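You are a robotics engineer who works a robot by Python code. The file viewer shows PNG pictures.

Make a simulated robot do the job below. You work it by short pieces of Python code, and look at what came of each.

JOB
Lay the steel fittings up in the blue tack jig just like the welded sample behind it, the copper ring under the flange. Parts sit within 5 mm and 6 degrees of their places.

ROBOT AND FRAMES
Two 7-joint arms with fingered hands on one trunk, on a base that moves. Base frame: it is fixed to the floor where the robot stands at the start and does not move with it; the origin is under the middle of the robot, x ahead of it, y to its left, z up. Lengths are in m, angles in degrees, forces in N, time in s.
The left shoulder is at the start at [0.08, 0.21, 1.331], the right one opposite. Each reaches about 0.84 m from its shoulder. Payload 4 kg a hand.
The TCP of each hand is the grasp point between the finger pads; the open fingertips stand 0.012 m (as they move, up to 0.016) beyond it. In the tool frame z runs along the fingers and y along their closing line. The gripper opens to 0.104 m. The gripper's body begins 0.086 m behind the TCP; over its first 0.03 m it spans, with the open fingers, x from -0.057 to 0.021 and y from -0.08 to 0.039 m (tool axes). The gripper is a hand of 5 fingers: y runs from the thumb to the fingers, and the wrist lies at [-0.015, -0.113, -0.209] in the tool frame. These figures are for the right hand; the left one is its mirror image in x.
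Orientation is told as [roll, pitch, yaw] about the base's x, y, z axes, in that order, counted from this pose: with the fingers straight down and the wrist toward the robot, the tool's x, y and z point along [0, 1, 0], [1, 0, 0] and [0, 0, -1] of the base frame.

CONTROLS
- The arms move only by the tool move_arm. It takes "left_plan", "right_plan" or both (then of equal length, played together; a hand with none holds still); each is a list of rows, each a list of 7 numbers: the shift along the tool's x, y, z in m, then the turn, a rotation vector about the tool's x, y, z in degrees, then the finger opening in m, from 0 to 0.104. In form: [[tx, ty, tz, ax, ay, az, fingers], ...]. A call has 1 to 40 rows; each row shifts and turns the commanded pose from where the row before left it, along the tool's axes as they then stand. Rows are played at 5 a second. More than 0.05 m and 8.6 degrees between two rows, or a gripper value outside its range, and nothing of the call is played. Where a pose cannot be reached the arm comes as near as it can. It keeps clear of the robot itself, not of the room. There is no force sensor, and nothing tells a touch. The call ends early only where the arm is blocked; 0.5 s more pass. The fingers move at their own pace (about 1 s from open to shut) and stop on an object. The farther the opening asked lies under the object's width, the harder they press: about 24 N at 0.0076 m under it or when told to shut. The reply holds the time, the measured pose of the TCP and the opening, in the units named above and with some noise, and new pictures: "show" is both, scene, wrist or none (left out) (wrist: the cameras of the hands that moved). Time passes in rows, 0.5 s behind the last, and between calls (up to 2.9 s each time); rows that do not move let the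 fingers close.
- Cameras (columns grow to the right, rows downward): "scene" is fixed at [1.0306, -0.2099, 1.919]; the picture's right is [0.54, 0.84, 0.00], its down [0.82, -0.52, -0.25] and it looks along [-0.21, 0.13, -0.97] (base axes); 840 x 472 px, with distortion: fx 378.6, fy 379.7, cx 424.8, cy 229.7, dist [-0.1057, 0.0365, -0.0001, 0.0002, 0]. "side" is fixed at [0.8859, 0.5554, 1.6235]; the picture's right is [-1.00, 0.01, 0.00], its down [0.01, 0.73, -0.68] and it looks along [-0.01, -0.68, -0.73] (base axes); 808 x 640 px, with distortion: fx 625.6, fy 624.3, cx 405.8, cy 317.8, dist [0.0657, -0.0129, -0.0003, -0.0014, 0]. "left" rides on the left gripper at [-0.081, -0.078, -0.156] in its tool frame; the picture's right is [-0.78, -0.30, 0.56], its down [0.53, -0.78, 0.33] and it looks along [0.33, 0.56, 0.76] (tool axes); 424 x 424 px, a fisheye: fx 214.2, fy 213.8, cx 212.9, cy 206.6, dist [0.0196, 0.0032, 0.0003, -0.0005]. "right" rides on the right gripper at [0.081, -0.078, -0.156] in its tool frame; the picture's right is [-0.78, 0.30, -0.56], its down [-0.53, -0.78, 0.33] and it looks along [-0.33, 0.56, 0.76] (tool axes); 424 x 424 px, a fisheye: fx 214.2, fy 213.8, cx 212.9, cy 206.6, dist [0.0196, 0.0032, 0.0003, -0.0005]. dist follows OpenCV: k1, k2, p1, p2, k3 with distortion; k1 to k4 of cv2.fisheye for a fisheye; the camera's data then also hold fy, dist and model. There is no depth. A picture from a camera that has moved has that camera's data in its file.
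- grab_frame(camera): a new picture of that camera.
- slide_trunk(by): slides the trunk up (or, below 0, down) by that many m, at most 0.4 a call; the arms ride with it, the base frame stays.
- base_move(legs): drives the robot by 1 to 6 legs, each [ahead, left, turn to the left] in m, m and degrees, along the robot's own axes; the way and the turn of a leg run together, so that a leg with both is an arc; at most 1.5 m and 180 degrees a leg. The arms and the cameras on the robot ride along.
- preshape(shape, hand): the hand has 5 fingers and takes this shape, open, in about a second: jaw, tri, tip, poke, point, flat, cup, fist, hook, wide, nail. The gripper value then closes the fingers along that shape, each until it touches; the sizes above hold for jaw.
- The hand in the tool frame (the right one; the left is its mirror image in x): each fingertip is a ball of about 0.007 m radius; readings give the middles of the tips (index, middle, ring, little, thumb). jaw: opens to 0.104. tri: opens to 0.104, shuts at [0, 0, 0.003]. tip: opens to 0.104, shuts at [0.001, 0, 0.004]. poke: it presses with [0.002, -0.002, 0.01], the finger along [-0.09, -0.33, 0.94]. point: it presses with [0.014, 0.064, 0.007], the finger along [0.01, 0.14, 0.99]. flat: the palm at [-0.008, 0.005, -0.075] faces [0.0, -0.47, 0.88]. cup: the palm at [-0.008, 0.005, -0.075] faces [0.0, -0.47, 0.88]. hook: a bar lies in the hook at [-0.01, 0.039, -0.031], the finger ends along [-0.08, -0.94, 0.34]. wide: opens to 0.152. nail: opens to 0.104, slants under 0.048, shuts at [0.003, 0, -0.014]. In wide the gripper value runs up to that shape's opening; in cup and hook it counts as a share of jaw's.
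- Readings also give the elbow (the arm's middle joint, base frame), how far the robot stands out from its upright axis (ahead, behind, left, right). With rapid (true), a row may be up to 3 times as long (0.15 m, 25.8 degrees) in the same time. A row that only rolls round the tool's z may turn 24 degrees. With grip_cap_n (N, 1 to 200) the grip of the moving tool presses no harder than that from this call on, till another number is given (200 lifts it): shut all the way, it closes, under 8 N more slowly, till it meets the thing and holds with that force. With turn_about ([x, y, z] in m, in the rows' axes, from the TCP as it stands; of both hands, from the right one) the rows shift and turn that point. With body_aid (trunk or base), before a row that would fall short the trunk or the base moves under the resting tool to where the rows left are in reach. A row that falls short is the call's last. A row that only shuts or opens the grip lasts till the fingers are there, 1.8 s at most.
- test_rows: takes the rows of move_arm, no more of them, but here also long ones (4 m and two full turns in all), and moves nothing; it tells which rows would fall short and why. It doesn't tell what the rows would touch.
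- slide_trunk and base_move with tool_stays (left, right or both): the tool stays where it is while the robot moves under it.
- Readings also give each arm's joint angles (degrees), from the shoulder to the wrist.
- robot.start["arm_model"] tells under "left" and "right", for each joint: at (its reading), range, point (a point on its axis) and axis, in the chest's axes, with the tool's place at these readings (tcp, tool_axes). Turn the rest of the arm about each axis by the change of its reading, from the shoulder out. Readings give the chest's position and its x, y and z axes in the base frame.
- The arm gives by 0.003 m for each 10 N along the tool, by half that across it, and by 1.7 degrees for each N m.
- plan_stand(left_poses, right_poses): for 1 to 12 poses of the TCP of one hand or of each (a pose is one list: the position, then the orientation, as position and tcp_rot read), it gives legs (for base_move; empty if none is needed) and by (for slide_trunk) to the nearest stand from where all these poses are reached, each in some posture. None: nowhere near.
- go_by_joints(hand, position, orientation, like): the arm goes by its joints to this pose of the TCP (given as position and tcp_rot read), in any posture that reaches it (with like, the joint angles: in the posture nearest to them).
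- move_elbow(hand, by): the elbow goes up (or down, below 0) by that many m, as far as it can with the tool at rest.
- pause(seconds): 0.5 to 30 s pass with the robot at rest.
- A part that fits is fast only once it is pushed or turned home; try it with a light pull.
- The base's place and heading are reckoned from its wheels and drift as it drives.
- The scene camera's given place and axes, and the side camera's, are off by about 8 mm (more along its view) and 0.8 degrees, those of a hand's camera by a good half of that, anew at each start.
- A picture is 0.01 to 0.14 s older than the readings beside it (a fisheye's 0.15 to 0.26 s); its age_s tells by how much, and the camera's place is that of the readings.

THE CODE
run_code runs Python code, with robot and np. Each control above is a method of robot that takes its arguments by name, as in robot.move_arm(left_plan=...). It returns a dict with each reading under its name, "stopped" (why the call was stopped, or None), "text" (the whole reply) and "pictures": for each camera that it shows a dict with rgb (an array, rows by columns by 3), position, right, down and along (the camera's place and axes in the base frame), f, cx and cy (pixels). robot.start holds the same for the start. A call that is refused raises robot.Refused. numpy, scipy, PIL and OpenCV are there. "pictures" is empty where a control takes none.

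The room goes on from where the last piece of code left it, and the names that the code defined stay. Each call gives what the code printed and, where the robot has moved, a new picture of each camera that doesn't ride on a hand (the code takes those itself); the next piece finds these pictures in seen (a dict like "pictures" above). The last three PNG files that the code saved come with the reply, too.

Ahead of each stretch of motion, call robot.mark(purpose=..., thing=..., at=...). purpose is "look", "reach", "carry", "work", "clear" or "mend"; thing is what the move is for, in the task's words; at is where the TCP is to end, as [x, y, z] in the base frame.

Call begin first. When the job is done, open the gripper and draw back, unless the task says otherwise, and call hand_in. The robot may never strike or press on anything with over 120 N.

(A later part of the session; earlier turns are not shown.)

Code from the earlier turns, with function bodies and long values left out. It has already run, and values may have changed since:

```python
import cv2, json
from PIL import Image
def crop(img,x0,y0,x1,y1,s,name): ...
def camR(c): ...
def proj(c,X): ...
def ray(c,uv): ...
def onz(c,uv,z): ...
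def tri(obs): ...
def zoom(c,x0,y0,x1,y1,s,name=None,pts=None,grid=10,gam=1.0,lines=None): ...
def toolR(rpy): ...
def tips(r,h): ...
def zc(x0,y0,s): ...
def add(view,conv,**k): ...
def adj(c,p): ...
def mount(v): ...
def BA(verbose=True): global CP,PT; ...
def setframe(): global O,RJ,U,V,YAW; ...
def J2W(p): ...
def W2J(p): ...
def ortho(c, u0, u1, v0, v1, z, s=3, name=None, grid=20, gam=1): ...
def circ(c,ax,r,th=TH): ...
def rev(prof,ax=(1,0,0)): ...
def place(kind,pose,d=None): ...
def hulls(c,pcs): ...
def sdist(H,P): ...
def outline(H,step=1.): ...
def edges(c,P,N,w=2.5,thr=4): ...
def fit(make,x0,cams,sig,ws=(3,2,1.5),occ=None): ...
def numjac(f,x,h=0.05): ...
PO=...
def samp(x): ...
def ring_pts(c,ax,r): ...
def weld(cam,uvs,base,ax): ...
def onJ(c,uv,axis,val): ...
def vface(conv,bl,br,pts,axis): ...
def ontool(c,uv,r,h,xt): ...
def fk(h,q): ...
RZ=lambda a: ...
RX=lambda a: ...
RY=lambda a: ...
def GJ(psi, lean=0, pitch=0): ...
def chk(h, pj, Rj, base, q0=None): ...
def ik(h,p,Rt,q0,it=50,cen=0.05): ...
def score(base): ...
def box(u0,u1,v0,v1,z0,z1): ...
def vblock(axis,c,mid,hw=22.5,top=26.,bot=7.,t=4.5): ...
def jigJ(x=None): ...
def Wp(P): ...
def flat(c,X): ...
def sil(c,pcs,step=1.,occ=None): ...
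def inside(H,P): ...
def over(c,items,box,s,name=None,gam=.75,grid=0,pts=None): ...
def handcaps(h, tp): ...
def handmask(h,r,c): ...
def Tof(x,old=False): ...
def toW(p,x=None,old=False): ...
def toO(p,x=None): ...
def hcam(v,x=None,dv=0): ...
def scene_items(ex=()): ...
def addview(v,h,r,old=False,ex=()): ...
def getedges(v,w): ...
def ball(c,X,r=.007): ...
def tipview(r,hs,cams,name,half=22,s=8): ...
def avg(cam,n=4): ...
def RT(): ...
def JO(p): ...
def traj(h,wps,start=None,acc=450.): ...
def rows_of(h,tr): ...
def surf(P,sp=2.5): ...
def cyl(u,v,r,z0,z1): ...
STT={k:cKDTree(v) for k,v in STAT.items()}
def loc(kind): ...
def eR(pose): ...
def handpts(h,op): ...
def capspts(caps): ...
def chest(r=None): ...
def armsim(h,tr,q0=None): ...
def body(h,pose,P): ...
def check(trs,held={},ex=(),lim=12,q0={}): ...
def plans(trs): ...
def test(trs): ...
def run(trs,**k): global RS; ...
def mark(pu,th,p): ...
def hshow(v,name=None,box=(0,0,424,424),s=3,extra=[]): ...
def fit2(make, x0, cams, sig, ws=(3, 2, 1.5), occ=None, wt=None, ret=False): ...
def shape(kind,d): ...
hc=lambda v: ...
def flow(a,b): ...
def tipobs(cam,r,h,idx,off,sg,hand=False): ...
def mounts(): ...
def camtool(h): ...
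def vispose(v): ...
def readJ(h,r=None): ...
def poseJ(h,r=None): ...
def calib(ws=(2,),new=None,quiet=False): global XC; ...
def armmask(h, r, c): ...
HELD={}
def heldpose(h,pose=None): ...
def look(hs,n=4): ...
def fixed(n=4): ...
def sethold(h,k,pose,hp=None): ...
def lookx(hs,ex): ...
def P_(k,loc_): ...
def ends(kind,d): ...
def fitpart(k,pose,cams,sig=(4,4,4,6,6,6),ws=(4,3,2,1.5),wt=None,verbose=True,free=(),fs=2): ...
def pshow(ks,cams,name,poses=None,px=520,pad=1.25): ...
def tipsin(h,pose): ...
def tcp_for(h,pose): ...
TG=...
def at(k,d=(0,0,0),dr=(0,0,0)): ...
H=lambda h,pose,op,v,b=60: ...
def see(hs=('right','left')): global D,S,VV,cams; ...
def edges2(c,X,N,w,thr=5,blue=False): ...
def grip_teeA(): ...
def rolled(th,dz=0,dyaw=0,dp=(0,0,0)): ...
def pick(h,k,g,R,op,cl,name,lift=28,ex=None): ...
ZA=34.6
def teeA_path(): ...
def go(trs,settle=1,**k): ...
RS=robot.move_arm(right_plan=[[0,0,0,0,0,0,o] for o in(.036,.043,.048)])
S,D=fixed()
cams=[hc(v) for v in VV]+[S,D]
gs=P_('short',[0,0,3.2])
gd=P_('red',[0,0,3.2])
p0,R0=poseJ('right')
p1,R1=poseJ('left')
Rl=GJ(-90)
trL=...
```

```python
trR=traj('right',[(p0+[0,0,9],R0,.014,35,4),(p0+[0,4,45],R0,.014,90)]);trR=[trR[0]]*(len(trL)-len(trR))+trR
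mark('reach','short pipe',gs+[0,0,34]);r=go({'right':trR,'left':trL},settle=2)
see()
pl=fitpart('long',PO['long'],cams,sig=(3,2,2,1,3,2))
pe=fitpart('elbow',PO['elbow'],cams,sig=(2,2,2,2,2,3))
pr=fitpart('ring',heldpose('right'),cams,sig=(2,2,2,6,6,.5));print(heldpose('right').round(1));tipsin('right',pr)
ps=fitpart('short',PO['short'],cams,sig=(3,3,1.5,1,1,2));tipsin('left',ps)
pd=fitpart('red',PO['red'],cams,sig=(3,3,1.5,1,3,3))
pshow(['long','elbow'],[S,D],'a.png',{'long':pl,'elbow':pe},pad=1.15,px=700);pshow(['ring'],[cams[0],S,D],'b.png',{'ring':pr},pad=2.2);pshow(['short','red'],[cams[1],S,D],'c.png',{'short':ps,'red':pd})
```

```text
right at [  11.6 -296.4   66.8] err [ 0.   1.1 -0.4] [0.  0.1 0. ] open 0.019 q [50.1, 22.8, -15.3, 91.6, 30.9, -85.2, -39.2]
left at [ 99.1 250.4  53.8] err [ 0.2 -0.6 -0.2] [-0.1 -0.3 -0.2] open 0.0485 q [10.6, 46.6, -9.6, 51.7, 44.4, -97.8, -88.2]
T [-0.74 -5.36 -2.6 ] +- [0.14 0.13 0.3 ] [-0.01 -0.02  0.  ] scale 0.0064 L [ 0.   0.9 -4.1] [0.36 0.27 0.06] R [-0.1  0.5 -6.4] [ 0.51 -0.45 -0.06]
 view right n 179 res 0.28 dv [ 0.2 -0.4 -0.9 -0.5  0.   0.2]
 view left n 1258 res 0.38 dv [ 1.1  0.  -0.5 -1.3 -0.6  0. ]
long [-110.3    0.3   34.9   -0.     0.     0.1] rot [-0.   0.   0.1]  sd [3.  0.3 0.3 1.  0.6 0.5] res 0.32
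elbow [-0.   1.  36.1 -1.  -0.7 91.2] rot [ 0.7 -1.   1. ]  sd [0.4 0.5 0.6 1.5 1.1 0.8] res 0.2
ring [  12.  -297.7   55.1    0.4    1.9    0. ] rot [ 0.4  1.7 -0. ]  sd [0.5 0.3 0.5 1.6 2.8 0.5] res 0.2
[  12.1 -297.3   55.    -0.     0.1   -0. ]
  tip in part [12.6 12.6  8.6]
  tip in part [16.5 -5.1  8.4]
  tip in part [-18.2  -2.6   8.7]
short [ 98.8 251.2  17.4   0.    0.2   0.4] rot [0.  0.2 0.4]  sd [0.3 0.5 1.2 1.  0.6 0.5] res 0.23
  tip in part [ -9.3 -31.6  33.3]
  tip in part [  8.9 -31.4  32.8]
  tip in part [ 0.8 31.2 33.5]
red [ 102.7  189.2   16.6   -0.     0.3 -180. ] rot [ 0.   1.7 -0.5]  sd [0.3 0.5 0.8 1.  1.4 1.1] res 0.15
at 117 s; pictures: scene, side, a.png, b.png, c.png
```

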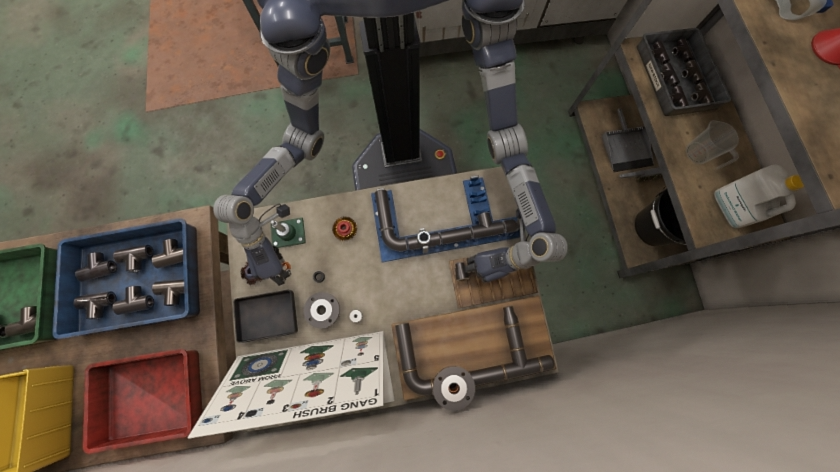

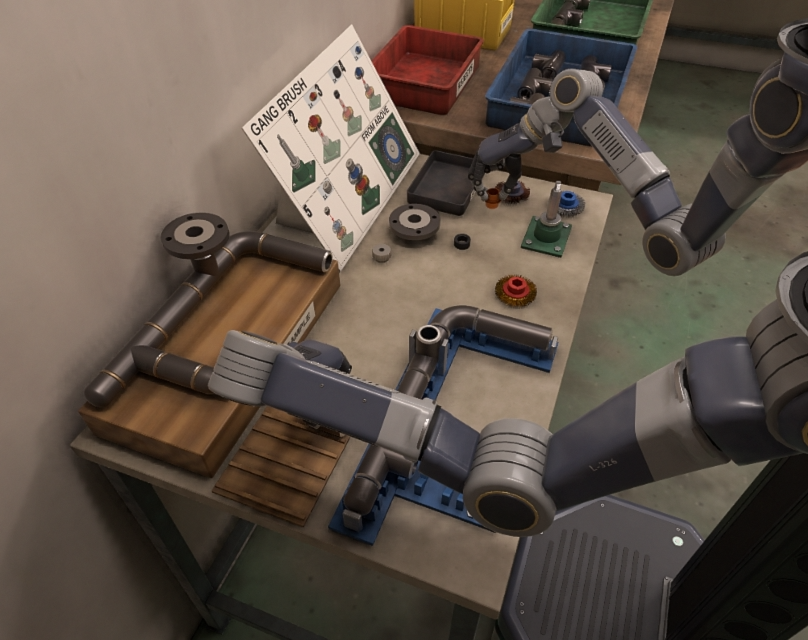

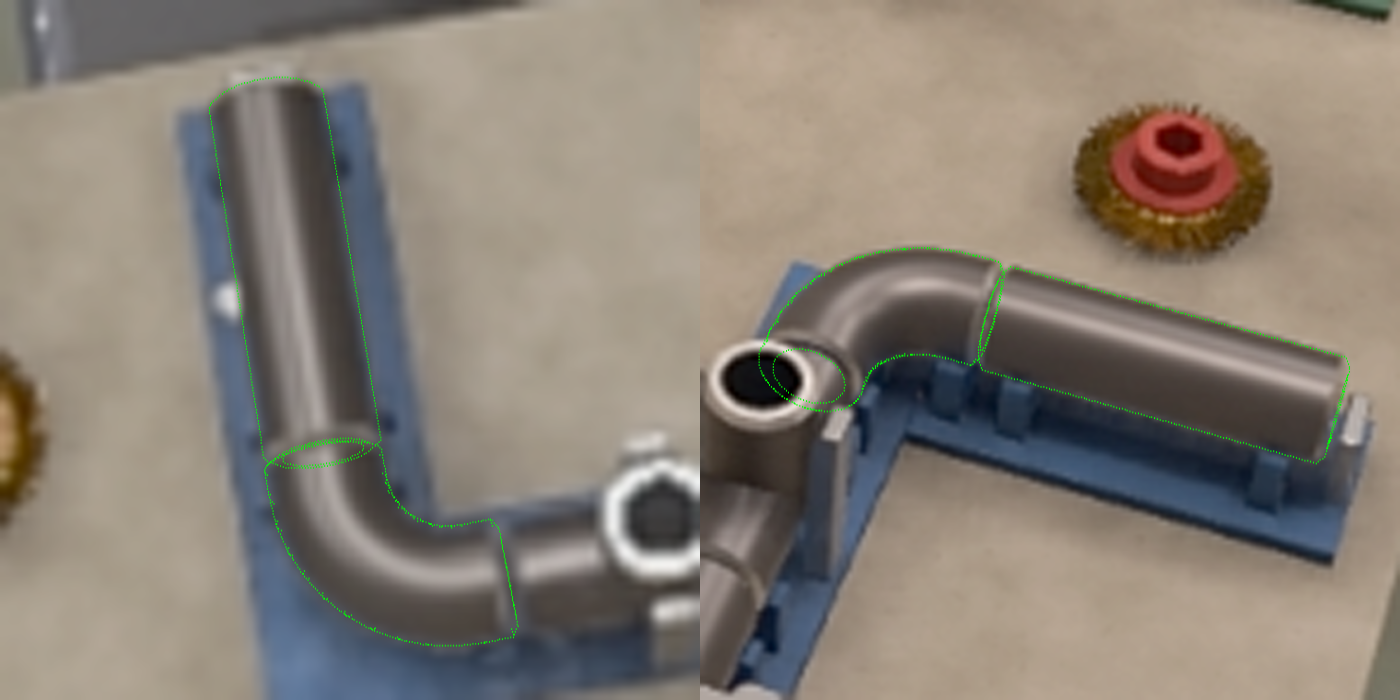

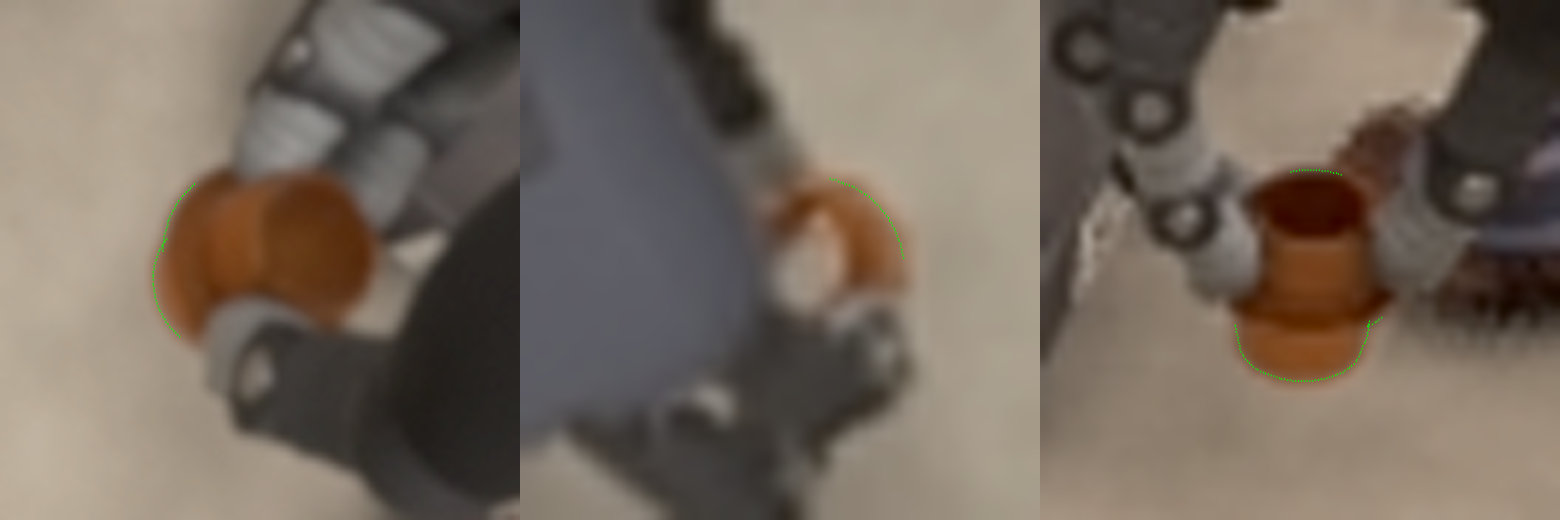

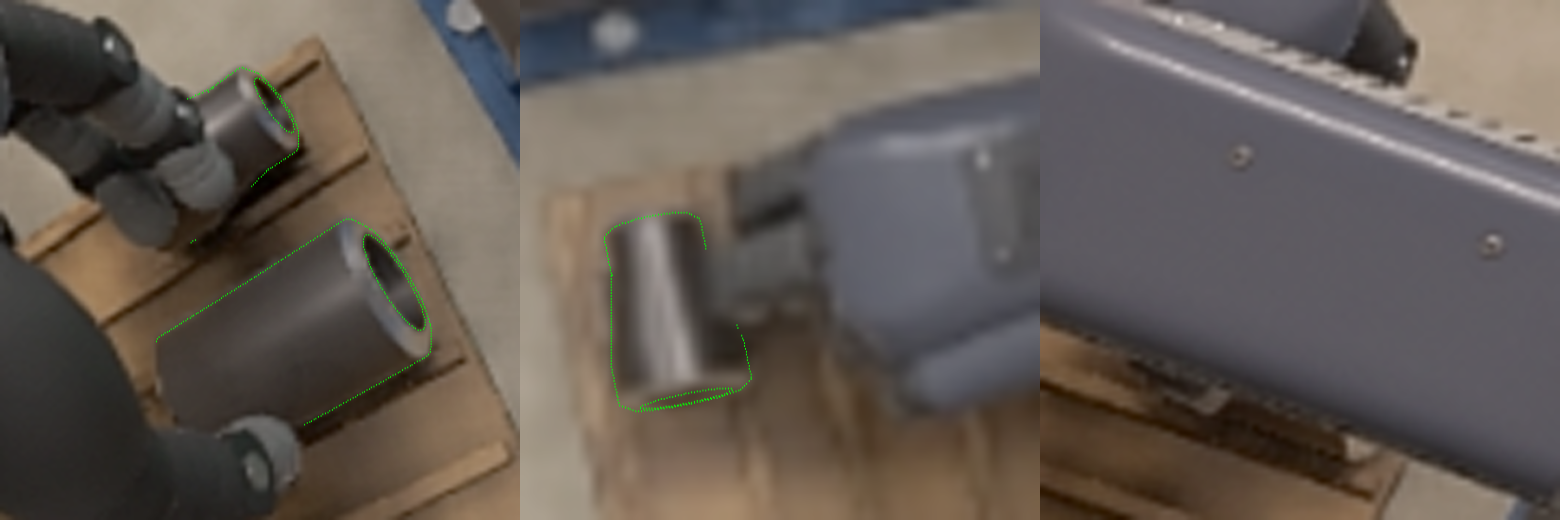

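```python
PO['long']=[-110.3,0.3,ZA,0,0,0];PO['short']=[98.8,251.1,17.0,0,0,.3];PO['red']=[102.7,189.1,16.6,0,1,180.2]
sethold('right','ring',[12,-297.6,55,0.3,1.0,0])
p0,R0=poseJ('right');p1,R1=poseJ('left')
dz=20
w=[(p0+[0,12,42],R0,.014,130,30),H('right',at('ring',(0,-150,52),(0,0,dz*.6)),.014,200),H('right',at('ring',(0,-12,45),(0,0,dz)),.014,200,18),H('right',at('ring',(0,0,21),(0,0,dz)),.014,60)]
trR=traj('right',w)
gs=P_('short',[0,0,3.6]);Rl=GJ(-89.7)
trL=traj('left',[(gs+(p1-gs)*[0,0,.45],Rl,.046,70,10),(gs,Rl,.046,45)]);trL+=[trL[-1][:2]+(.026,)]*2
trL2=trL+[trL[-1]]*(len(trR)-len(trL))
check({'right':trR,'left':trL2},held=HELD,lim=25,ex=['short'])
mark('carry','copper ring',w[-1][0]);r=go({'right':trR,'left':trL2},settle=2)
VV=lookx(['right','left'],['short']);S,D=fixed();cams=[hc(v) for v in VV]+[S,D]
pr=fitpart('ring',heldpose('right'),cams,sig=(2,2,2,4,4,.5));print(heldpose('right').round(1));tipsin('right',pr)
pt=fitpart('teeA',PO['teeA'],cams,sig=(2,2,2,1,3,2))
ps=fitpart('short',PO['short'],cams,sig=(3,3,1.5,1,1,2));tipsin('left',ps)
pshow(['ring','teeA'],cams,'a.png',{'ring':pr,'teeA':pt},pad=1.1,px=640);pshow(['short'],[cams[1],cams[0],S],'b.png',{'short':ps})
```

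```text
left 15 rows; ik err 0.0 margin 18 q [ 28.  54. -59.  48.  82. -79. -83.] elbow [-178.  440.  240.] {'red': (3.8, 'mid2', 4), 'rack': (7.6, 'mid1', 4), 'table': (12.9, 'idx1', 4)}
right 15 rows; ik err 0.0 margin 22 q [ 25.  38. -68. 106.  22. -82.  25.] elbow [-225. -200.  181.] {'held-teeA': (7.7, 15), 'teeA': (22.9, 'idx1', 15), 'held-jig': (20.1, 15)}
arm-arm (104, 'palm', 'idx3', 15)
right at [ -0.8  97.7 118.6] err [-0.4 -1.2  0.1] [ 0.4 -0.   0.3] open 0.0185 q [7.0, 24.2, -39.5, 105.9, 12.0, -85.8, 8.3]
left at [ 97.9 252.1  20.5] err [-0.9  1.  -0.1] [ 0.  -0.1 -0.1] open 0.0314 q [10.5, 45.3, -9.8, 47.5, 43.9, -93.4, -91.2]
T [-0.74 -5.35 -2.59] +- [0.14 0.13 0.3 ] [-0.01 -0.01  0.01] scale 0.0064 L [ 0.   0.9 -4.1] [0.36 0.27 0.06] R [-0.1  0.6 -6.4] [ 0.51 -0.46 -0.06]
 view right n 945 res 0.27 dv [-0.4  1.   1.1  0.4 -0.3  0.3]
 view left n 1211 res 0.32 dv [ 0.   0.6 -0.1 -0.   0.5 -0.8]
ring [ -0.8  97.9 104.9   2.3   0.   20.3] rot [1.7 0.8 0. ]  sd [0.2 0.3 0.3 1.5 1.2 0.5] res 0.23
[ -0.7  97.4 105.7   0.4  -0.2  20.3]
  tip in part [11.9 12.   8.9]
  tip in part [16.1 -4.1  9.8]
  tip in part [-18.2  -2.9  10. ]
teeA [ -0.1  97.7  34.9  90.1   1.4 -89.6] rot [ 1.4 -0.1  0.4]  sd [0.2 0.5 0.3 0.5 0.3 0.3] res 0.3
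short [ 98.7 252.3  18.3   0.    0.   -0.3] rot [ 0.   0.  -0.6]  sd [0.2 0.3 0.5 1.  0.5 0.5] res 0.23
  tip in part [-10.2 -23.4  -1.2]
  tip in part [  8.7 -24.3  -0.4]
  tip in part [ 0.4 23.   0.9]
at 122 s; pictures: scene, side, a.png, b.png
```

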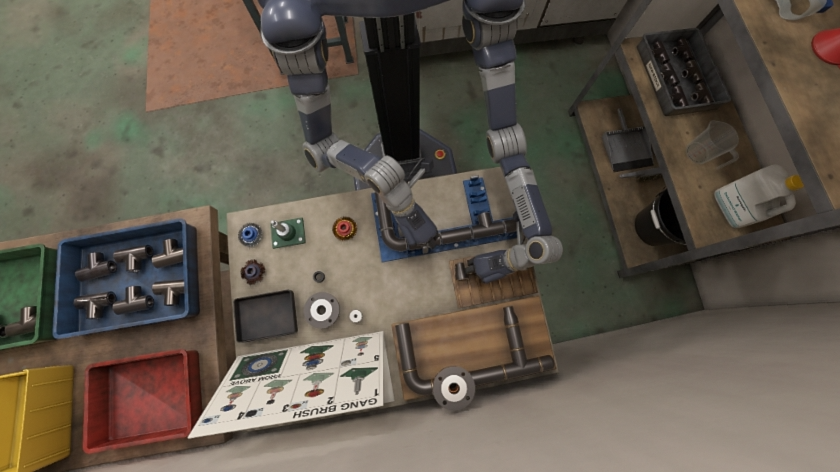

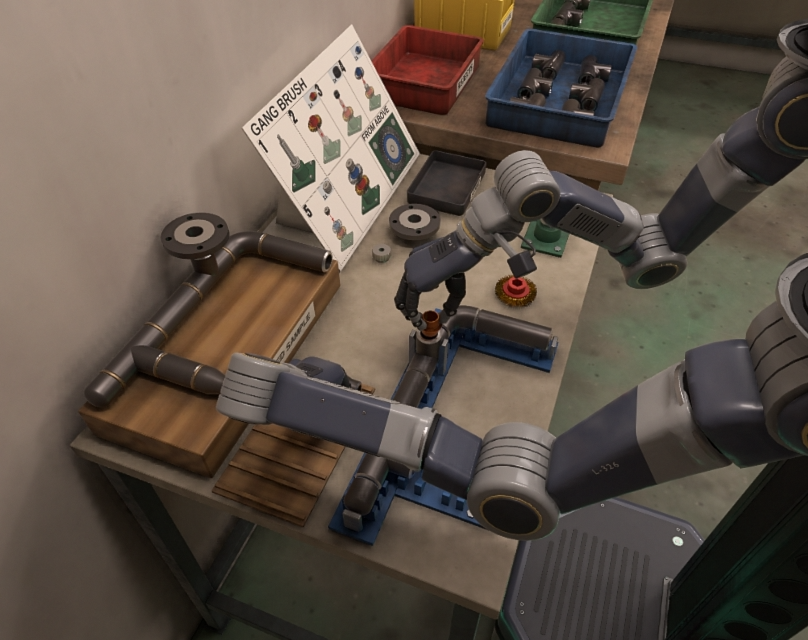

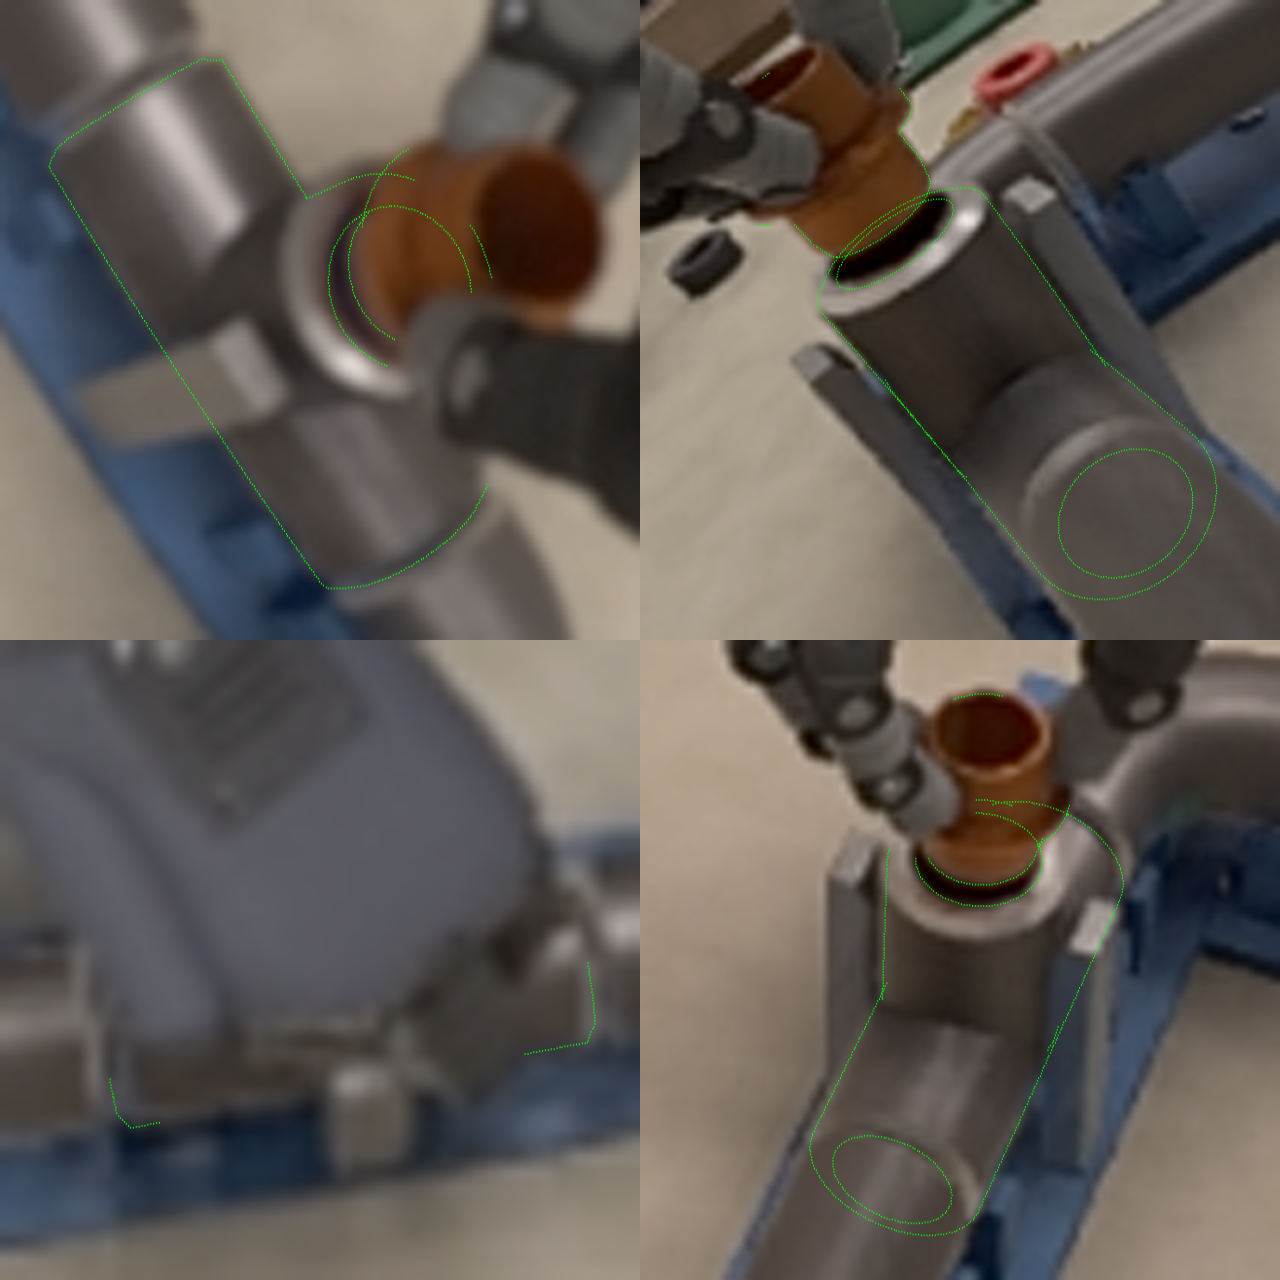

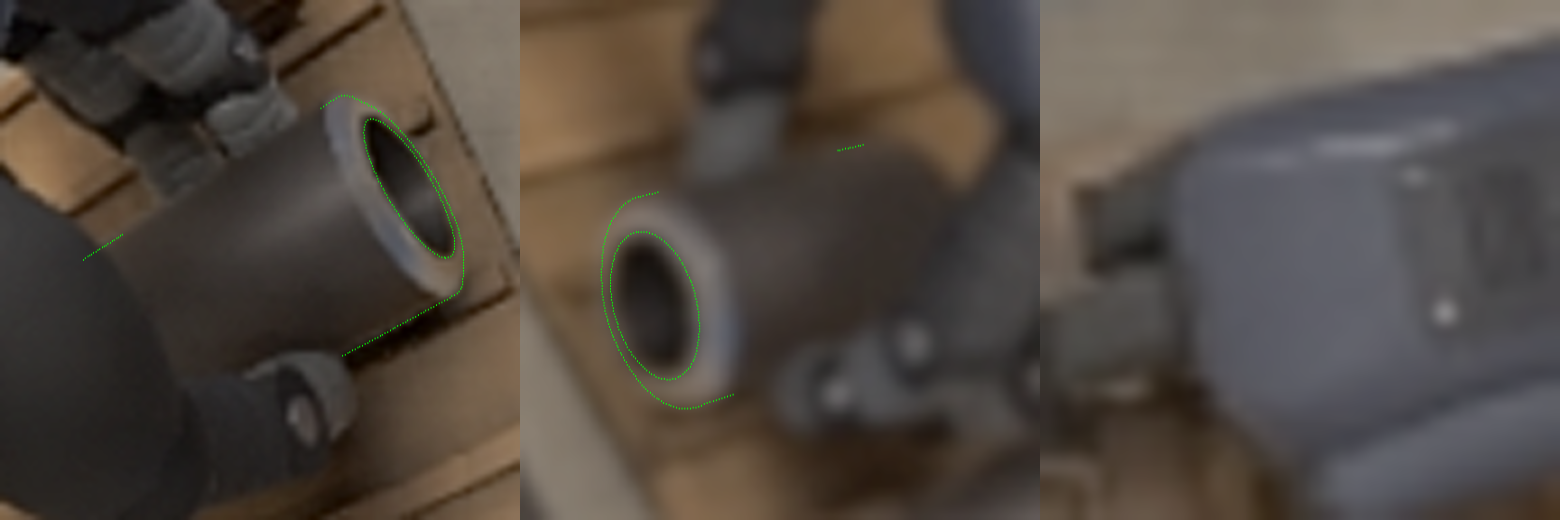

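```python
PO['short']=[98.7,252.1,17.8,0,0,-.1];sethold('left','short',PO['short'])
PO['teeA']=[0.2,98.0,35,90,.5,-90]
sethold('right','ring',[-0.8,97.9,105.0,1.2,0.2,20.3])
p0,R0=poseJ('right');g=p0+[.6,-.7,-14]
trR=traj('right',[(p0+[.6,-.7,-5],R0,.014,22,2),(g,R0,.014,20)])
mark('carry','copper ring',g+[0,0,-7.5]);r=go({'right':trR},settle=1)
pp,_=readJ('right');print(pp-g)
if pp[2]-g[2]<2.5:
    g2=g+[0,0,-7.8];trR=traj('right',[(g2,R0,.014,15)],start=(g,R0,.014));r=go({'right':trR},settle=2)
see()
pr=fitpart('ring',heldpose('right'),cams,sig=(2,2,2,4,4,.5));print(heldpose('right').round(1));tipsin('right',pr)
pt=fitpart('teeA',PO['teeA'],cams,sig=(2,2,2,1,3,2))
pshow(['ring'],[cams[0],cams[1],D],'a.png',{'ring':pr,'teeA':pt},pad=2.2,px=600)
```

```text
right at [ -0.8  98.7 111.3] err [0.1 1.4 7.1] [-0.2 -0.6  0.1] open 0.0195 q [7.1, 23.3, -39.8, 105.0, 11.2, -84.0, 7.7]
[0.09515873 1.37543776 7.06152817]
T [-0.75 -5.34 -2.58] +- [0.14 0.13 0.3 ] [-0.01 -0.01  0.01] scale 0.0065 L [ 0.   0.9 -4.2] [0.36 0.28 0.06] R [-0.1  0.6 -6.4] [ 0.51 -0.46 -0.06]
 view right n 972 res 0.24 dv [-0.3 -0.2  0.9 -0.1 -0.5 -0.4]
 view left n 1257 res 0.33 dv [-0.6  0.7 -0.4 -0.7  0.7 -0.3]
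ring [ 0.6 98.3 97.5  7.2 -2.8 20.2] rot [ 6.9 -0.1 -0. ]  sd [0.2 0.4 0.3 1.7 1.2 0.5] res 0.35
[ 0.3 97.9 97.7  0.8 -0.3 20.4]
  tip in part [11.8 12.5  7.5]
  tip in part [15.9 -4.5  9.7]
  tip in part [-17.8  -0.5  12.5]
teeA [ -0.7  97.8  35.7  88.8  -0.5 -90.4] rot [-1.   1.2 -0.4]  sd [0.2 0.5 0.3 0.5 0.3 0.4] res 0.35
at 123 s; pictures: scene, side, a.png
```

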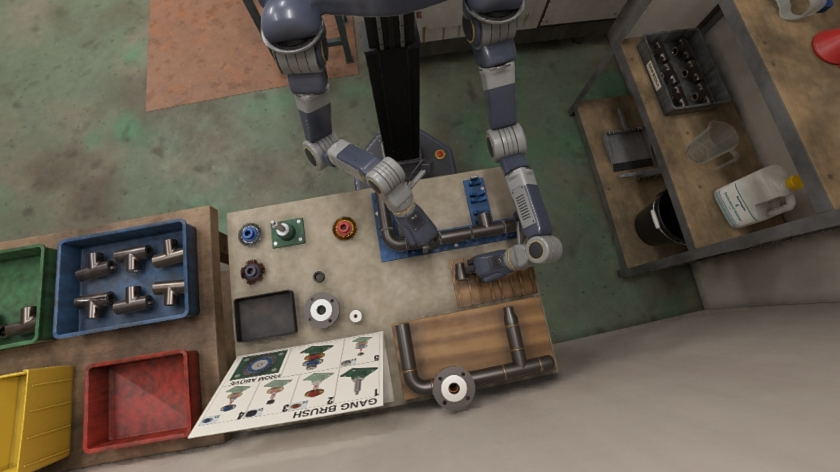

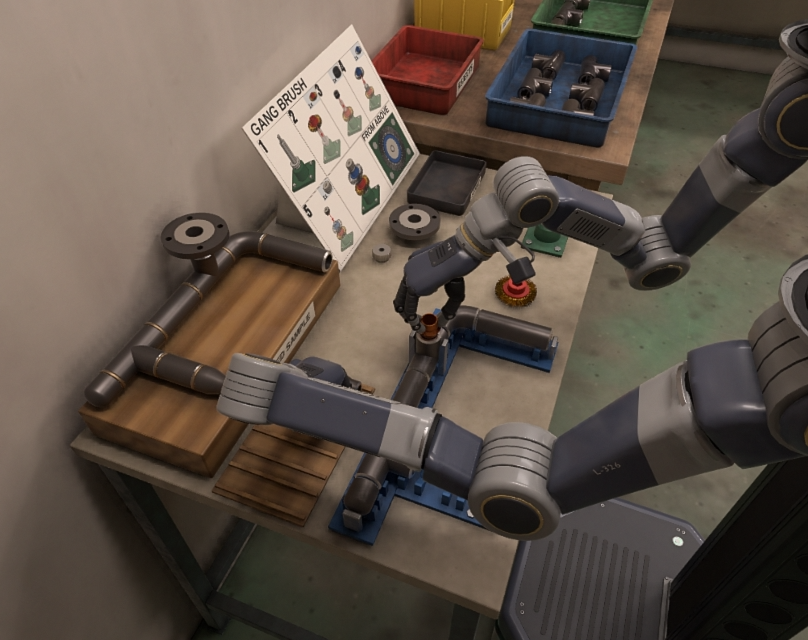

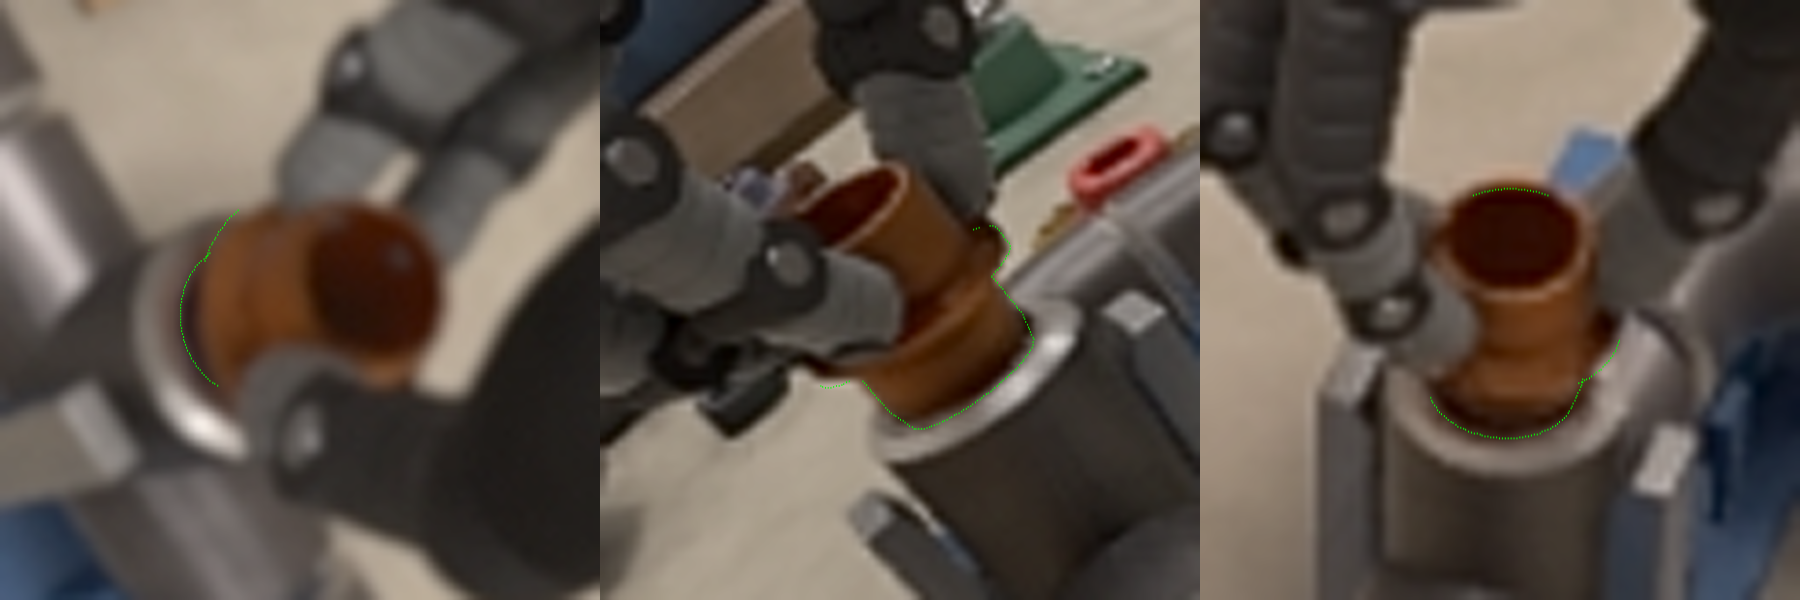

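```python
def rect(c,cen,z,hw=26,s=11):
    a=np.arange(-hw,hw,1/s);U,V=np.meshgrid(-a,-a,indexing='ij') # up=+u, left=+v
    X=np.c_[U.ravel()+cen[0],V.ravel()+cen[1],np.full(U.size,z)];p=proj(c,J2W(X/1000)).astype(np.float32)
    im=cv2.remap(c['rgb'],p[:,0].reshape(U.shape),p[:,1].reshape(U.shape),cv2.INTER_CUBIC).astype(np.float32)
    im=(np.clip(im/220,0,1)**.65*255).astype(np.uint8).copy();n=len(a)
    for k in range(-20,21,5):
        x=int(n/2-k*s);cv2.line(im,(x,0),(x,8),(255,255,0),1);cv2.line(im,(0,x),(8,x),(255,255,0),1)
    cv2.drawMarker(im,(n//2,n//2),(0,255,0),cv2.MARKER_CROSS,12,1)
    for r_ in(12.8,):
        for t in np.arange(0,360,10):cv2.circle(im,(int(round(n/2+r_*s*np.cos(np.radians(t)))),int(round(n/2+r_*s*np.sin(np.radians(t))))),1,(0,255,0),-1)
    return im
Image.fromarray(np.hstack([rect(c,(0,98),83) for c in(cams[0],cams[1],D)])).save('a.png')
for c in(cams[0],cams[1],D):print((W2J(c['position'])*1000).round())
print(RS['right_fingertips'],poseJ('right')[0],readJ('right')[0])
```

```text
[-116.  127.  267.]
[ 15. 332. 178.]
[-193.  687.  785.]
[[0.0089, 0.0142, 0.0042], [-0.0087, 0.0152, 0.0041], [-0.0251, -0.0047, -0.0648], [-0.0373, -0.0062, -0.0699], [0.0008, -0.0174, 0.0015]] [ -0.56635384  98.05880535 110.90379732] [ -0.81527698  98.72292797 111.27307412]
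at 123 s; pictures: a.png
```

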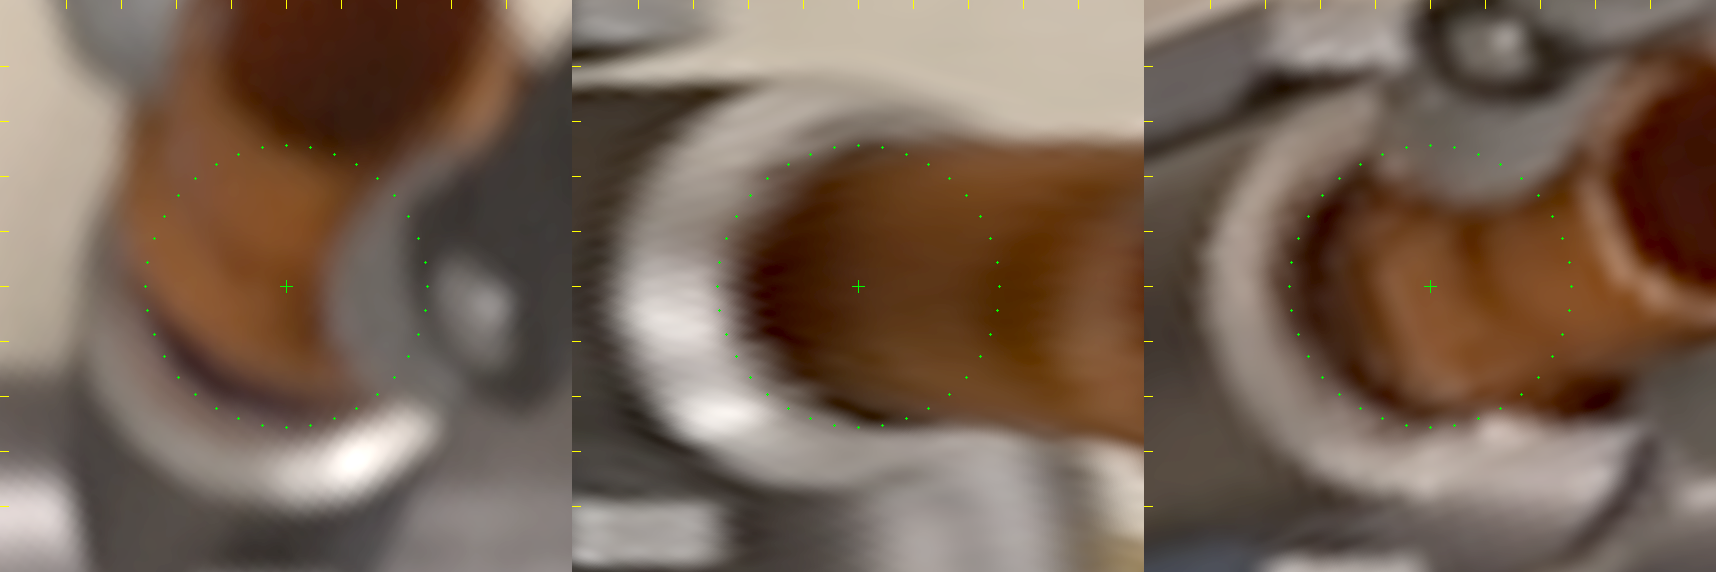

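```python
g1=g+[0,1.6,9.3]
trR=[(g,R0,.014),(g+[0,0,5],R0,.014),(g+[0,.6,8.8],R0,.014),(g1,R0,.014)]
mark('mend','copper ring',g1);r=go({'right':trR},settle=2)
see()
pr=fitpart('ring',heldpose('right'),cams,sig=(2,2,2,4,4,.5),ws=(2,1.5,1.2));print(heldpose('right').round(1));tipsin('right',pr)
pt=fitpart('teeA',PO['teeA'],cams,sig=(2,2,2,1,3,2))
def rectm(c,cen,z,circs,hw=30,s=10):
    im=rect(c,cen,z,hw,s);n=im.shape[0];cp=W2J(c['position'])*1000
    for cc,r_,col in circs:
        X=np.array(cc)+np.c_[np.cos(np.radians(np.arange(0,360,8))),np.sin(np.radians(np.arange(0,360,8))),np.zeros(45)]*r_
        Y=cp+(X-cp)*((z-cp[2])/(X[:,2]-cp[2]))[:,None]
        for y in Y:cv2.circle(im,(int(round(n/2-(y[1]-cen[1])*s)),int(round(n/2-(y[0]-cen[0])*s))),1,col,-1)
    return im
def ringc(p): 
    R=eR(p);c=np.array(p[:3]);return [(c-R[:,2]*15.5,10.6,(255,0,255)),(c,17.3,(0,255,255)),(c+R[:,2]*15.5,10.6,(255,255,255))]
hp=heldpose('right')
Image.fromarray(np.hstack([rectm(c,(0,98),83,ringc(hp),hw=32,s=9) for c in(cams[0],cams[1],D)])).save('a.png')
pshow(['ring'],[cams[0],cams[1],D],'b.png',{'ring':pr},pad=2.2,px=600)
```

```text
right at [ -0.6  98.2 112.4] err [ 0.3 -0.8 -1.2] [-0.3  0.   0. ] open 0.0192 q [6.7, 23.8, -39.6, 105.2, 11.4, -85.1, 8.2]
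T [-0.75 -5.34 -2.58] +- [0.14 0.13 0.29] [-0.01 -0.01  0.01] scale 0.0066 L [ 0.   0.9 -4.2] [0.35 0.28 0.06] R [-0.2  0.6 -6.4] [ 0.51 -0.46 -0.06]
 view right n 991 res 0.25 dv [ 0.2  0.2  0.4  0.2 -0.6 -0.2]
 view left n 1295 res 0.37 dv [ 0.2 -0.4 -0.7 -1.1 -0.2  0.6]
ring [ 0.3 98.2 97.2  8.2 -0.  20.3] rot [ 7.   2.2 -0. ]  sd [0.2 0.3 0.3 1.7 1.3 0.5] res 0.26
[-0.4 98.3 98.8  0.9  0.4 20.3]
  tip in part [11.5 12.5  9.5]
  tip in part [16.7 -4.4 12.3]
  tip in part [-17.9  -0.   11.8]
teeA [ -0.3  98.8  34.8  89.4   0.7 -90.1] rot [ 0.2  0.6 -0.1]  sd [0.2 0.5 0.3 0.5 0.3 0.3] res 0.3
at 125 s; pictures: scene, side, a.png, b.png
```

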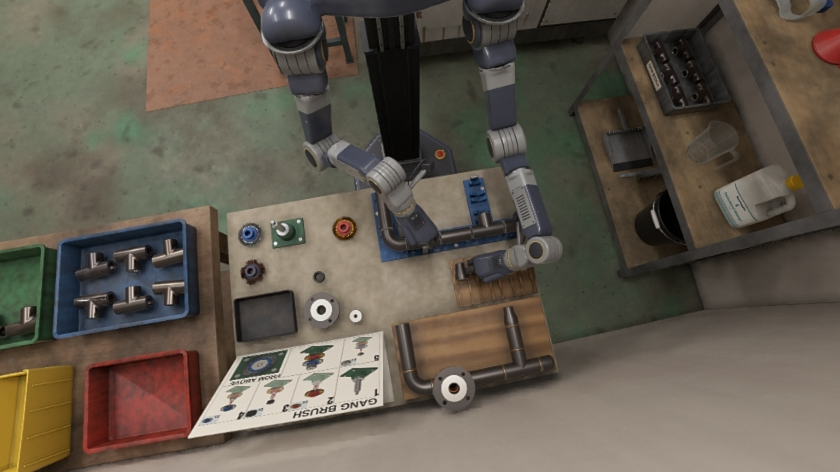

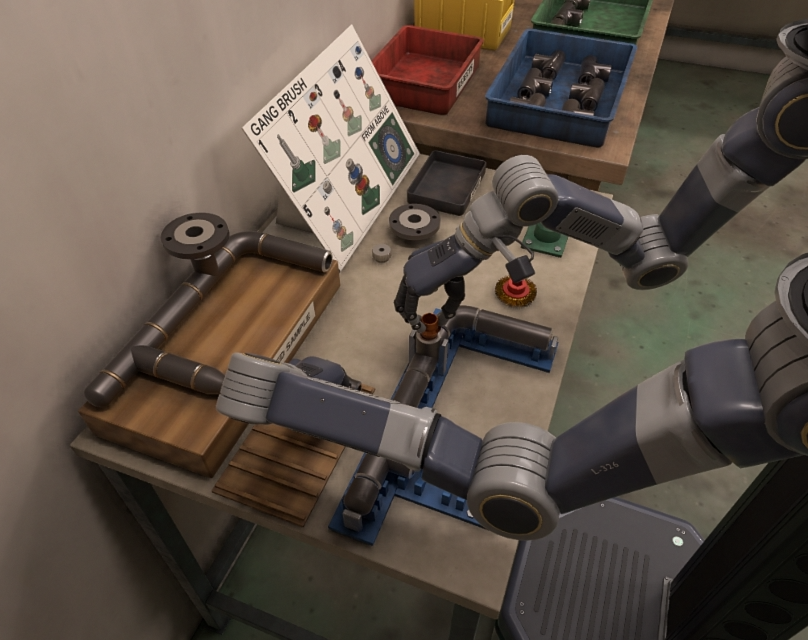

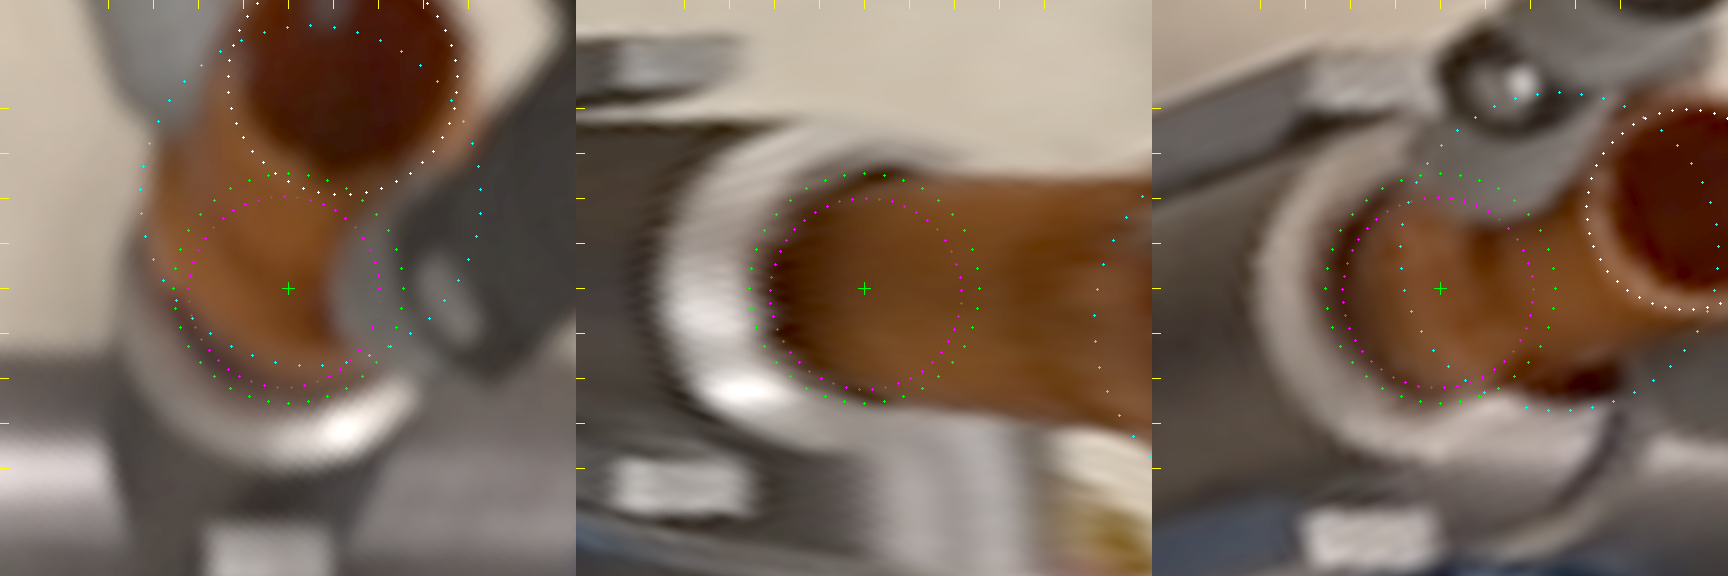

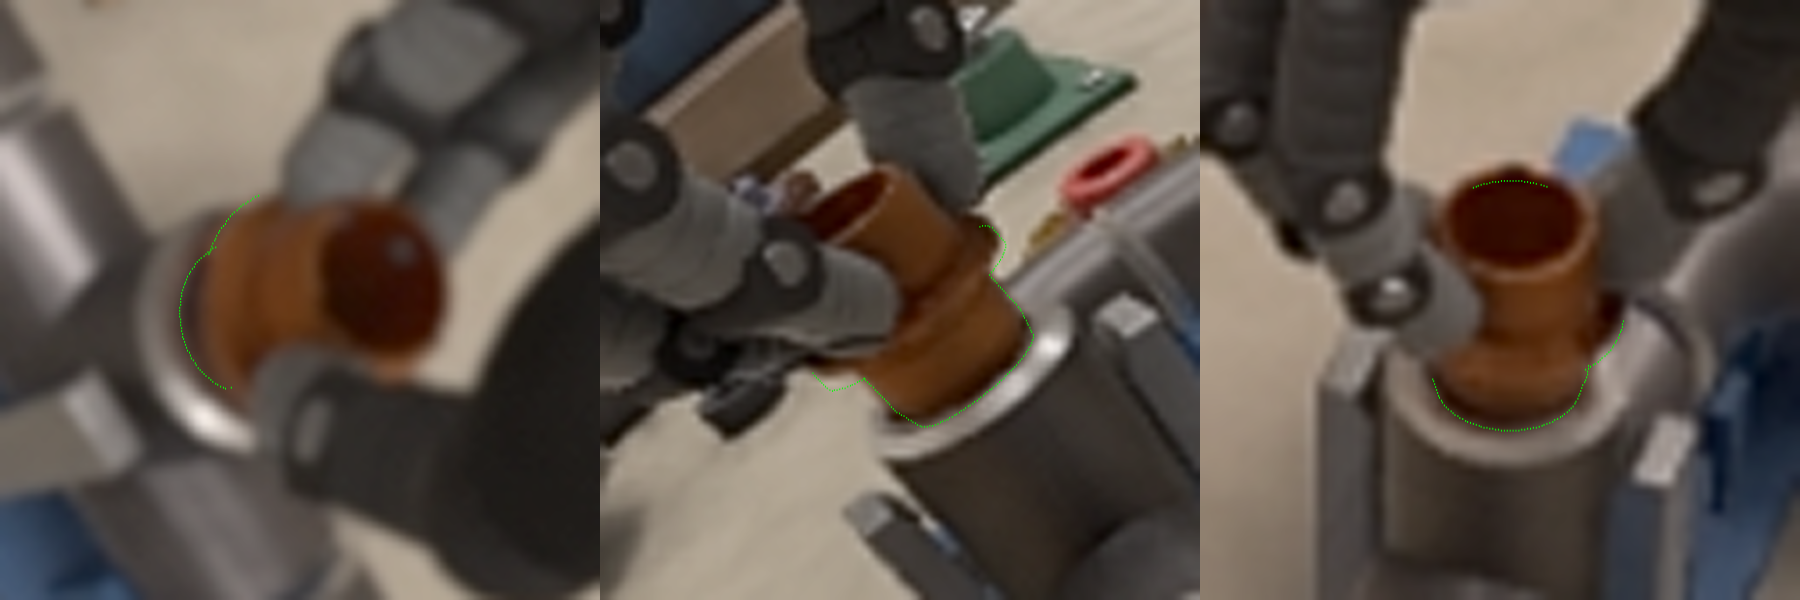

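```python
z0=readJ('right')[0][2]
g2=g1+[0.1,1.2,0];g3=g2+[0,0,-5.5]
trR=[(g1,R0,.014),(g2,R0,.014),(g2+[0,0,-2.5],R0,.014),(g3,R0,.014)]
mark('carry','copper ring',g2+[0,0,-15]);r=go({'right':trR},settle=1)
pp,_=readJ('right');print(pp-g3,pp[2]-z0)
if pp[2]-z0<-3.5:
    g4=g3+[0,0,-9.5];trR=traj('right',[(g4,R0,.014,15)],start=(g3,R0,.014));r=go({'right':trR},settle=2)
see()
hp=heldpose('right');print(hp.round(1))
Image.fromarray(np.hstack([rectm(c,(0,98),83,ringc(hp),hw=32,s=9) for c in(cams[0],cams[1],D)])).save('a.png')
pshow(['ring'],[cams[0],cams[1],D],'b.png',{'ring':hp},pad=2.2,px=600)
```

```text
right at [ -1.2 101.5 107.4] err [-0.4  1.3 -0.6] [-0.3  0.1  0. ] open 0.019 q [6.7, 23.1, -39.8, 104.7, 10.9, -84.1, 8.2]
[-0.38151659  1.32332724 -0.63307976] -4.9668512021762155
right at [-1.8 98.8 98.8] err [-1.  -1.4  0.2] [-0.3 -0.   0. ] open 0.0193 q [7.1, 21.7, -40.0, 104.1, 10.3, -82.4, 7.4]
T [-0.76 -5.34 -2.59] +- [0.14 0.12 0.29] [-0.01 -0.01  0.01] scale 0.0066 L [ 0.   0.9 -4.2] [0.35 0.27 0.06] R [-0.2  0.6 -6.4] [ 0.51 -0.47 -0.06]
 view right n 926 res 0.26 dv [ 0.5 -0.5  0.  -0.  -0.8 -0.8]
 view left n 1291 res 0.35 dv [ 0.1 -0.4 -0.8 -1.1 -0.2  0.6]
[-0.4 98.9 84.4  0.9  0.3 20.3]
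at 128 s; pictures: scene, side, a.png, b.png
```

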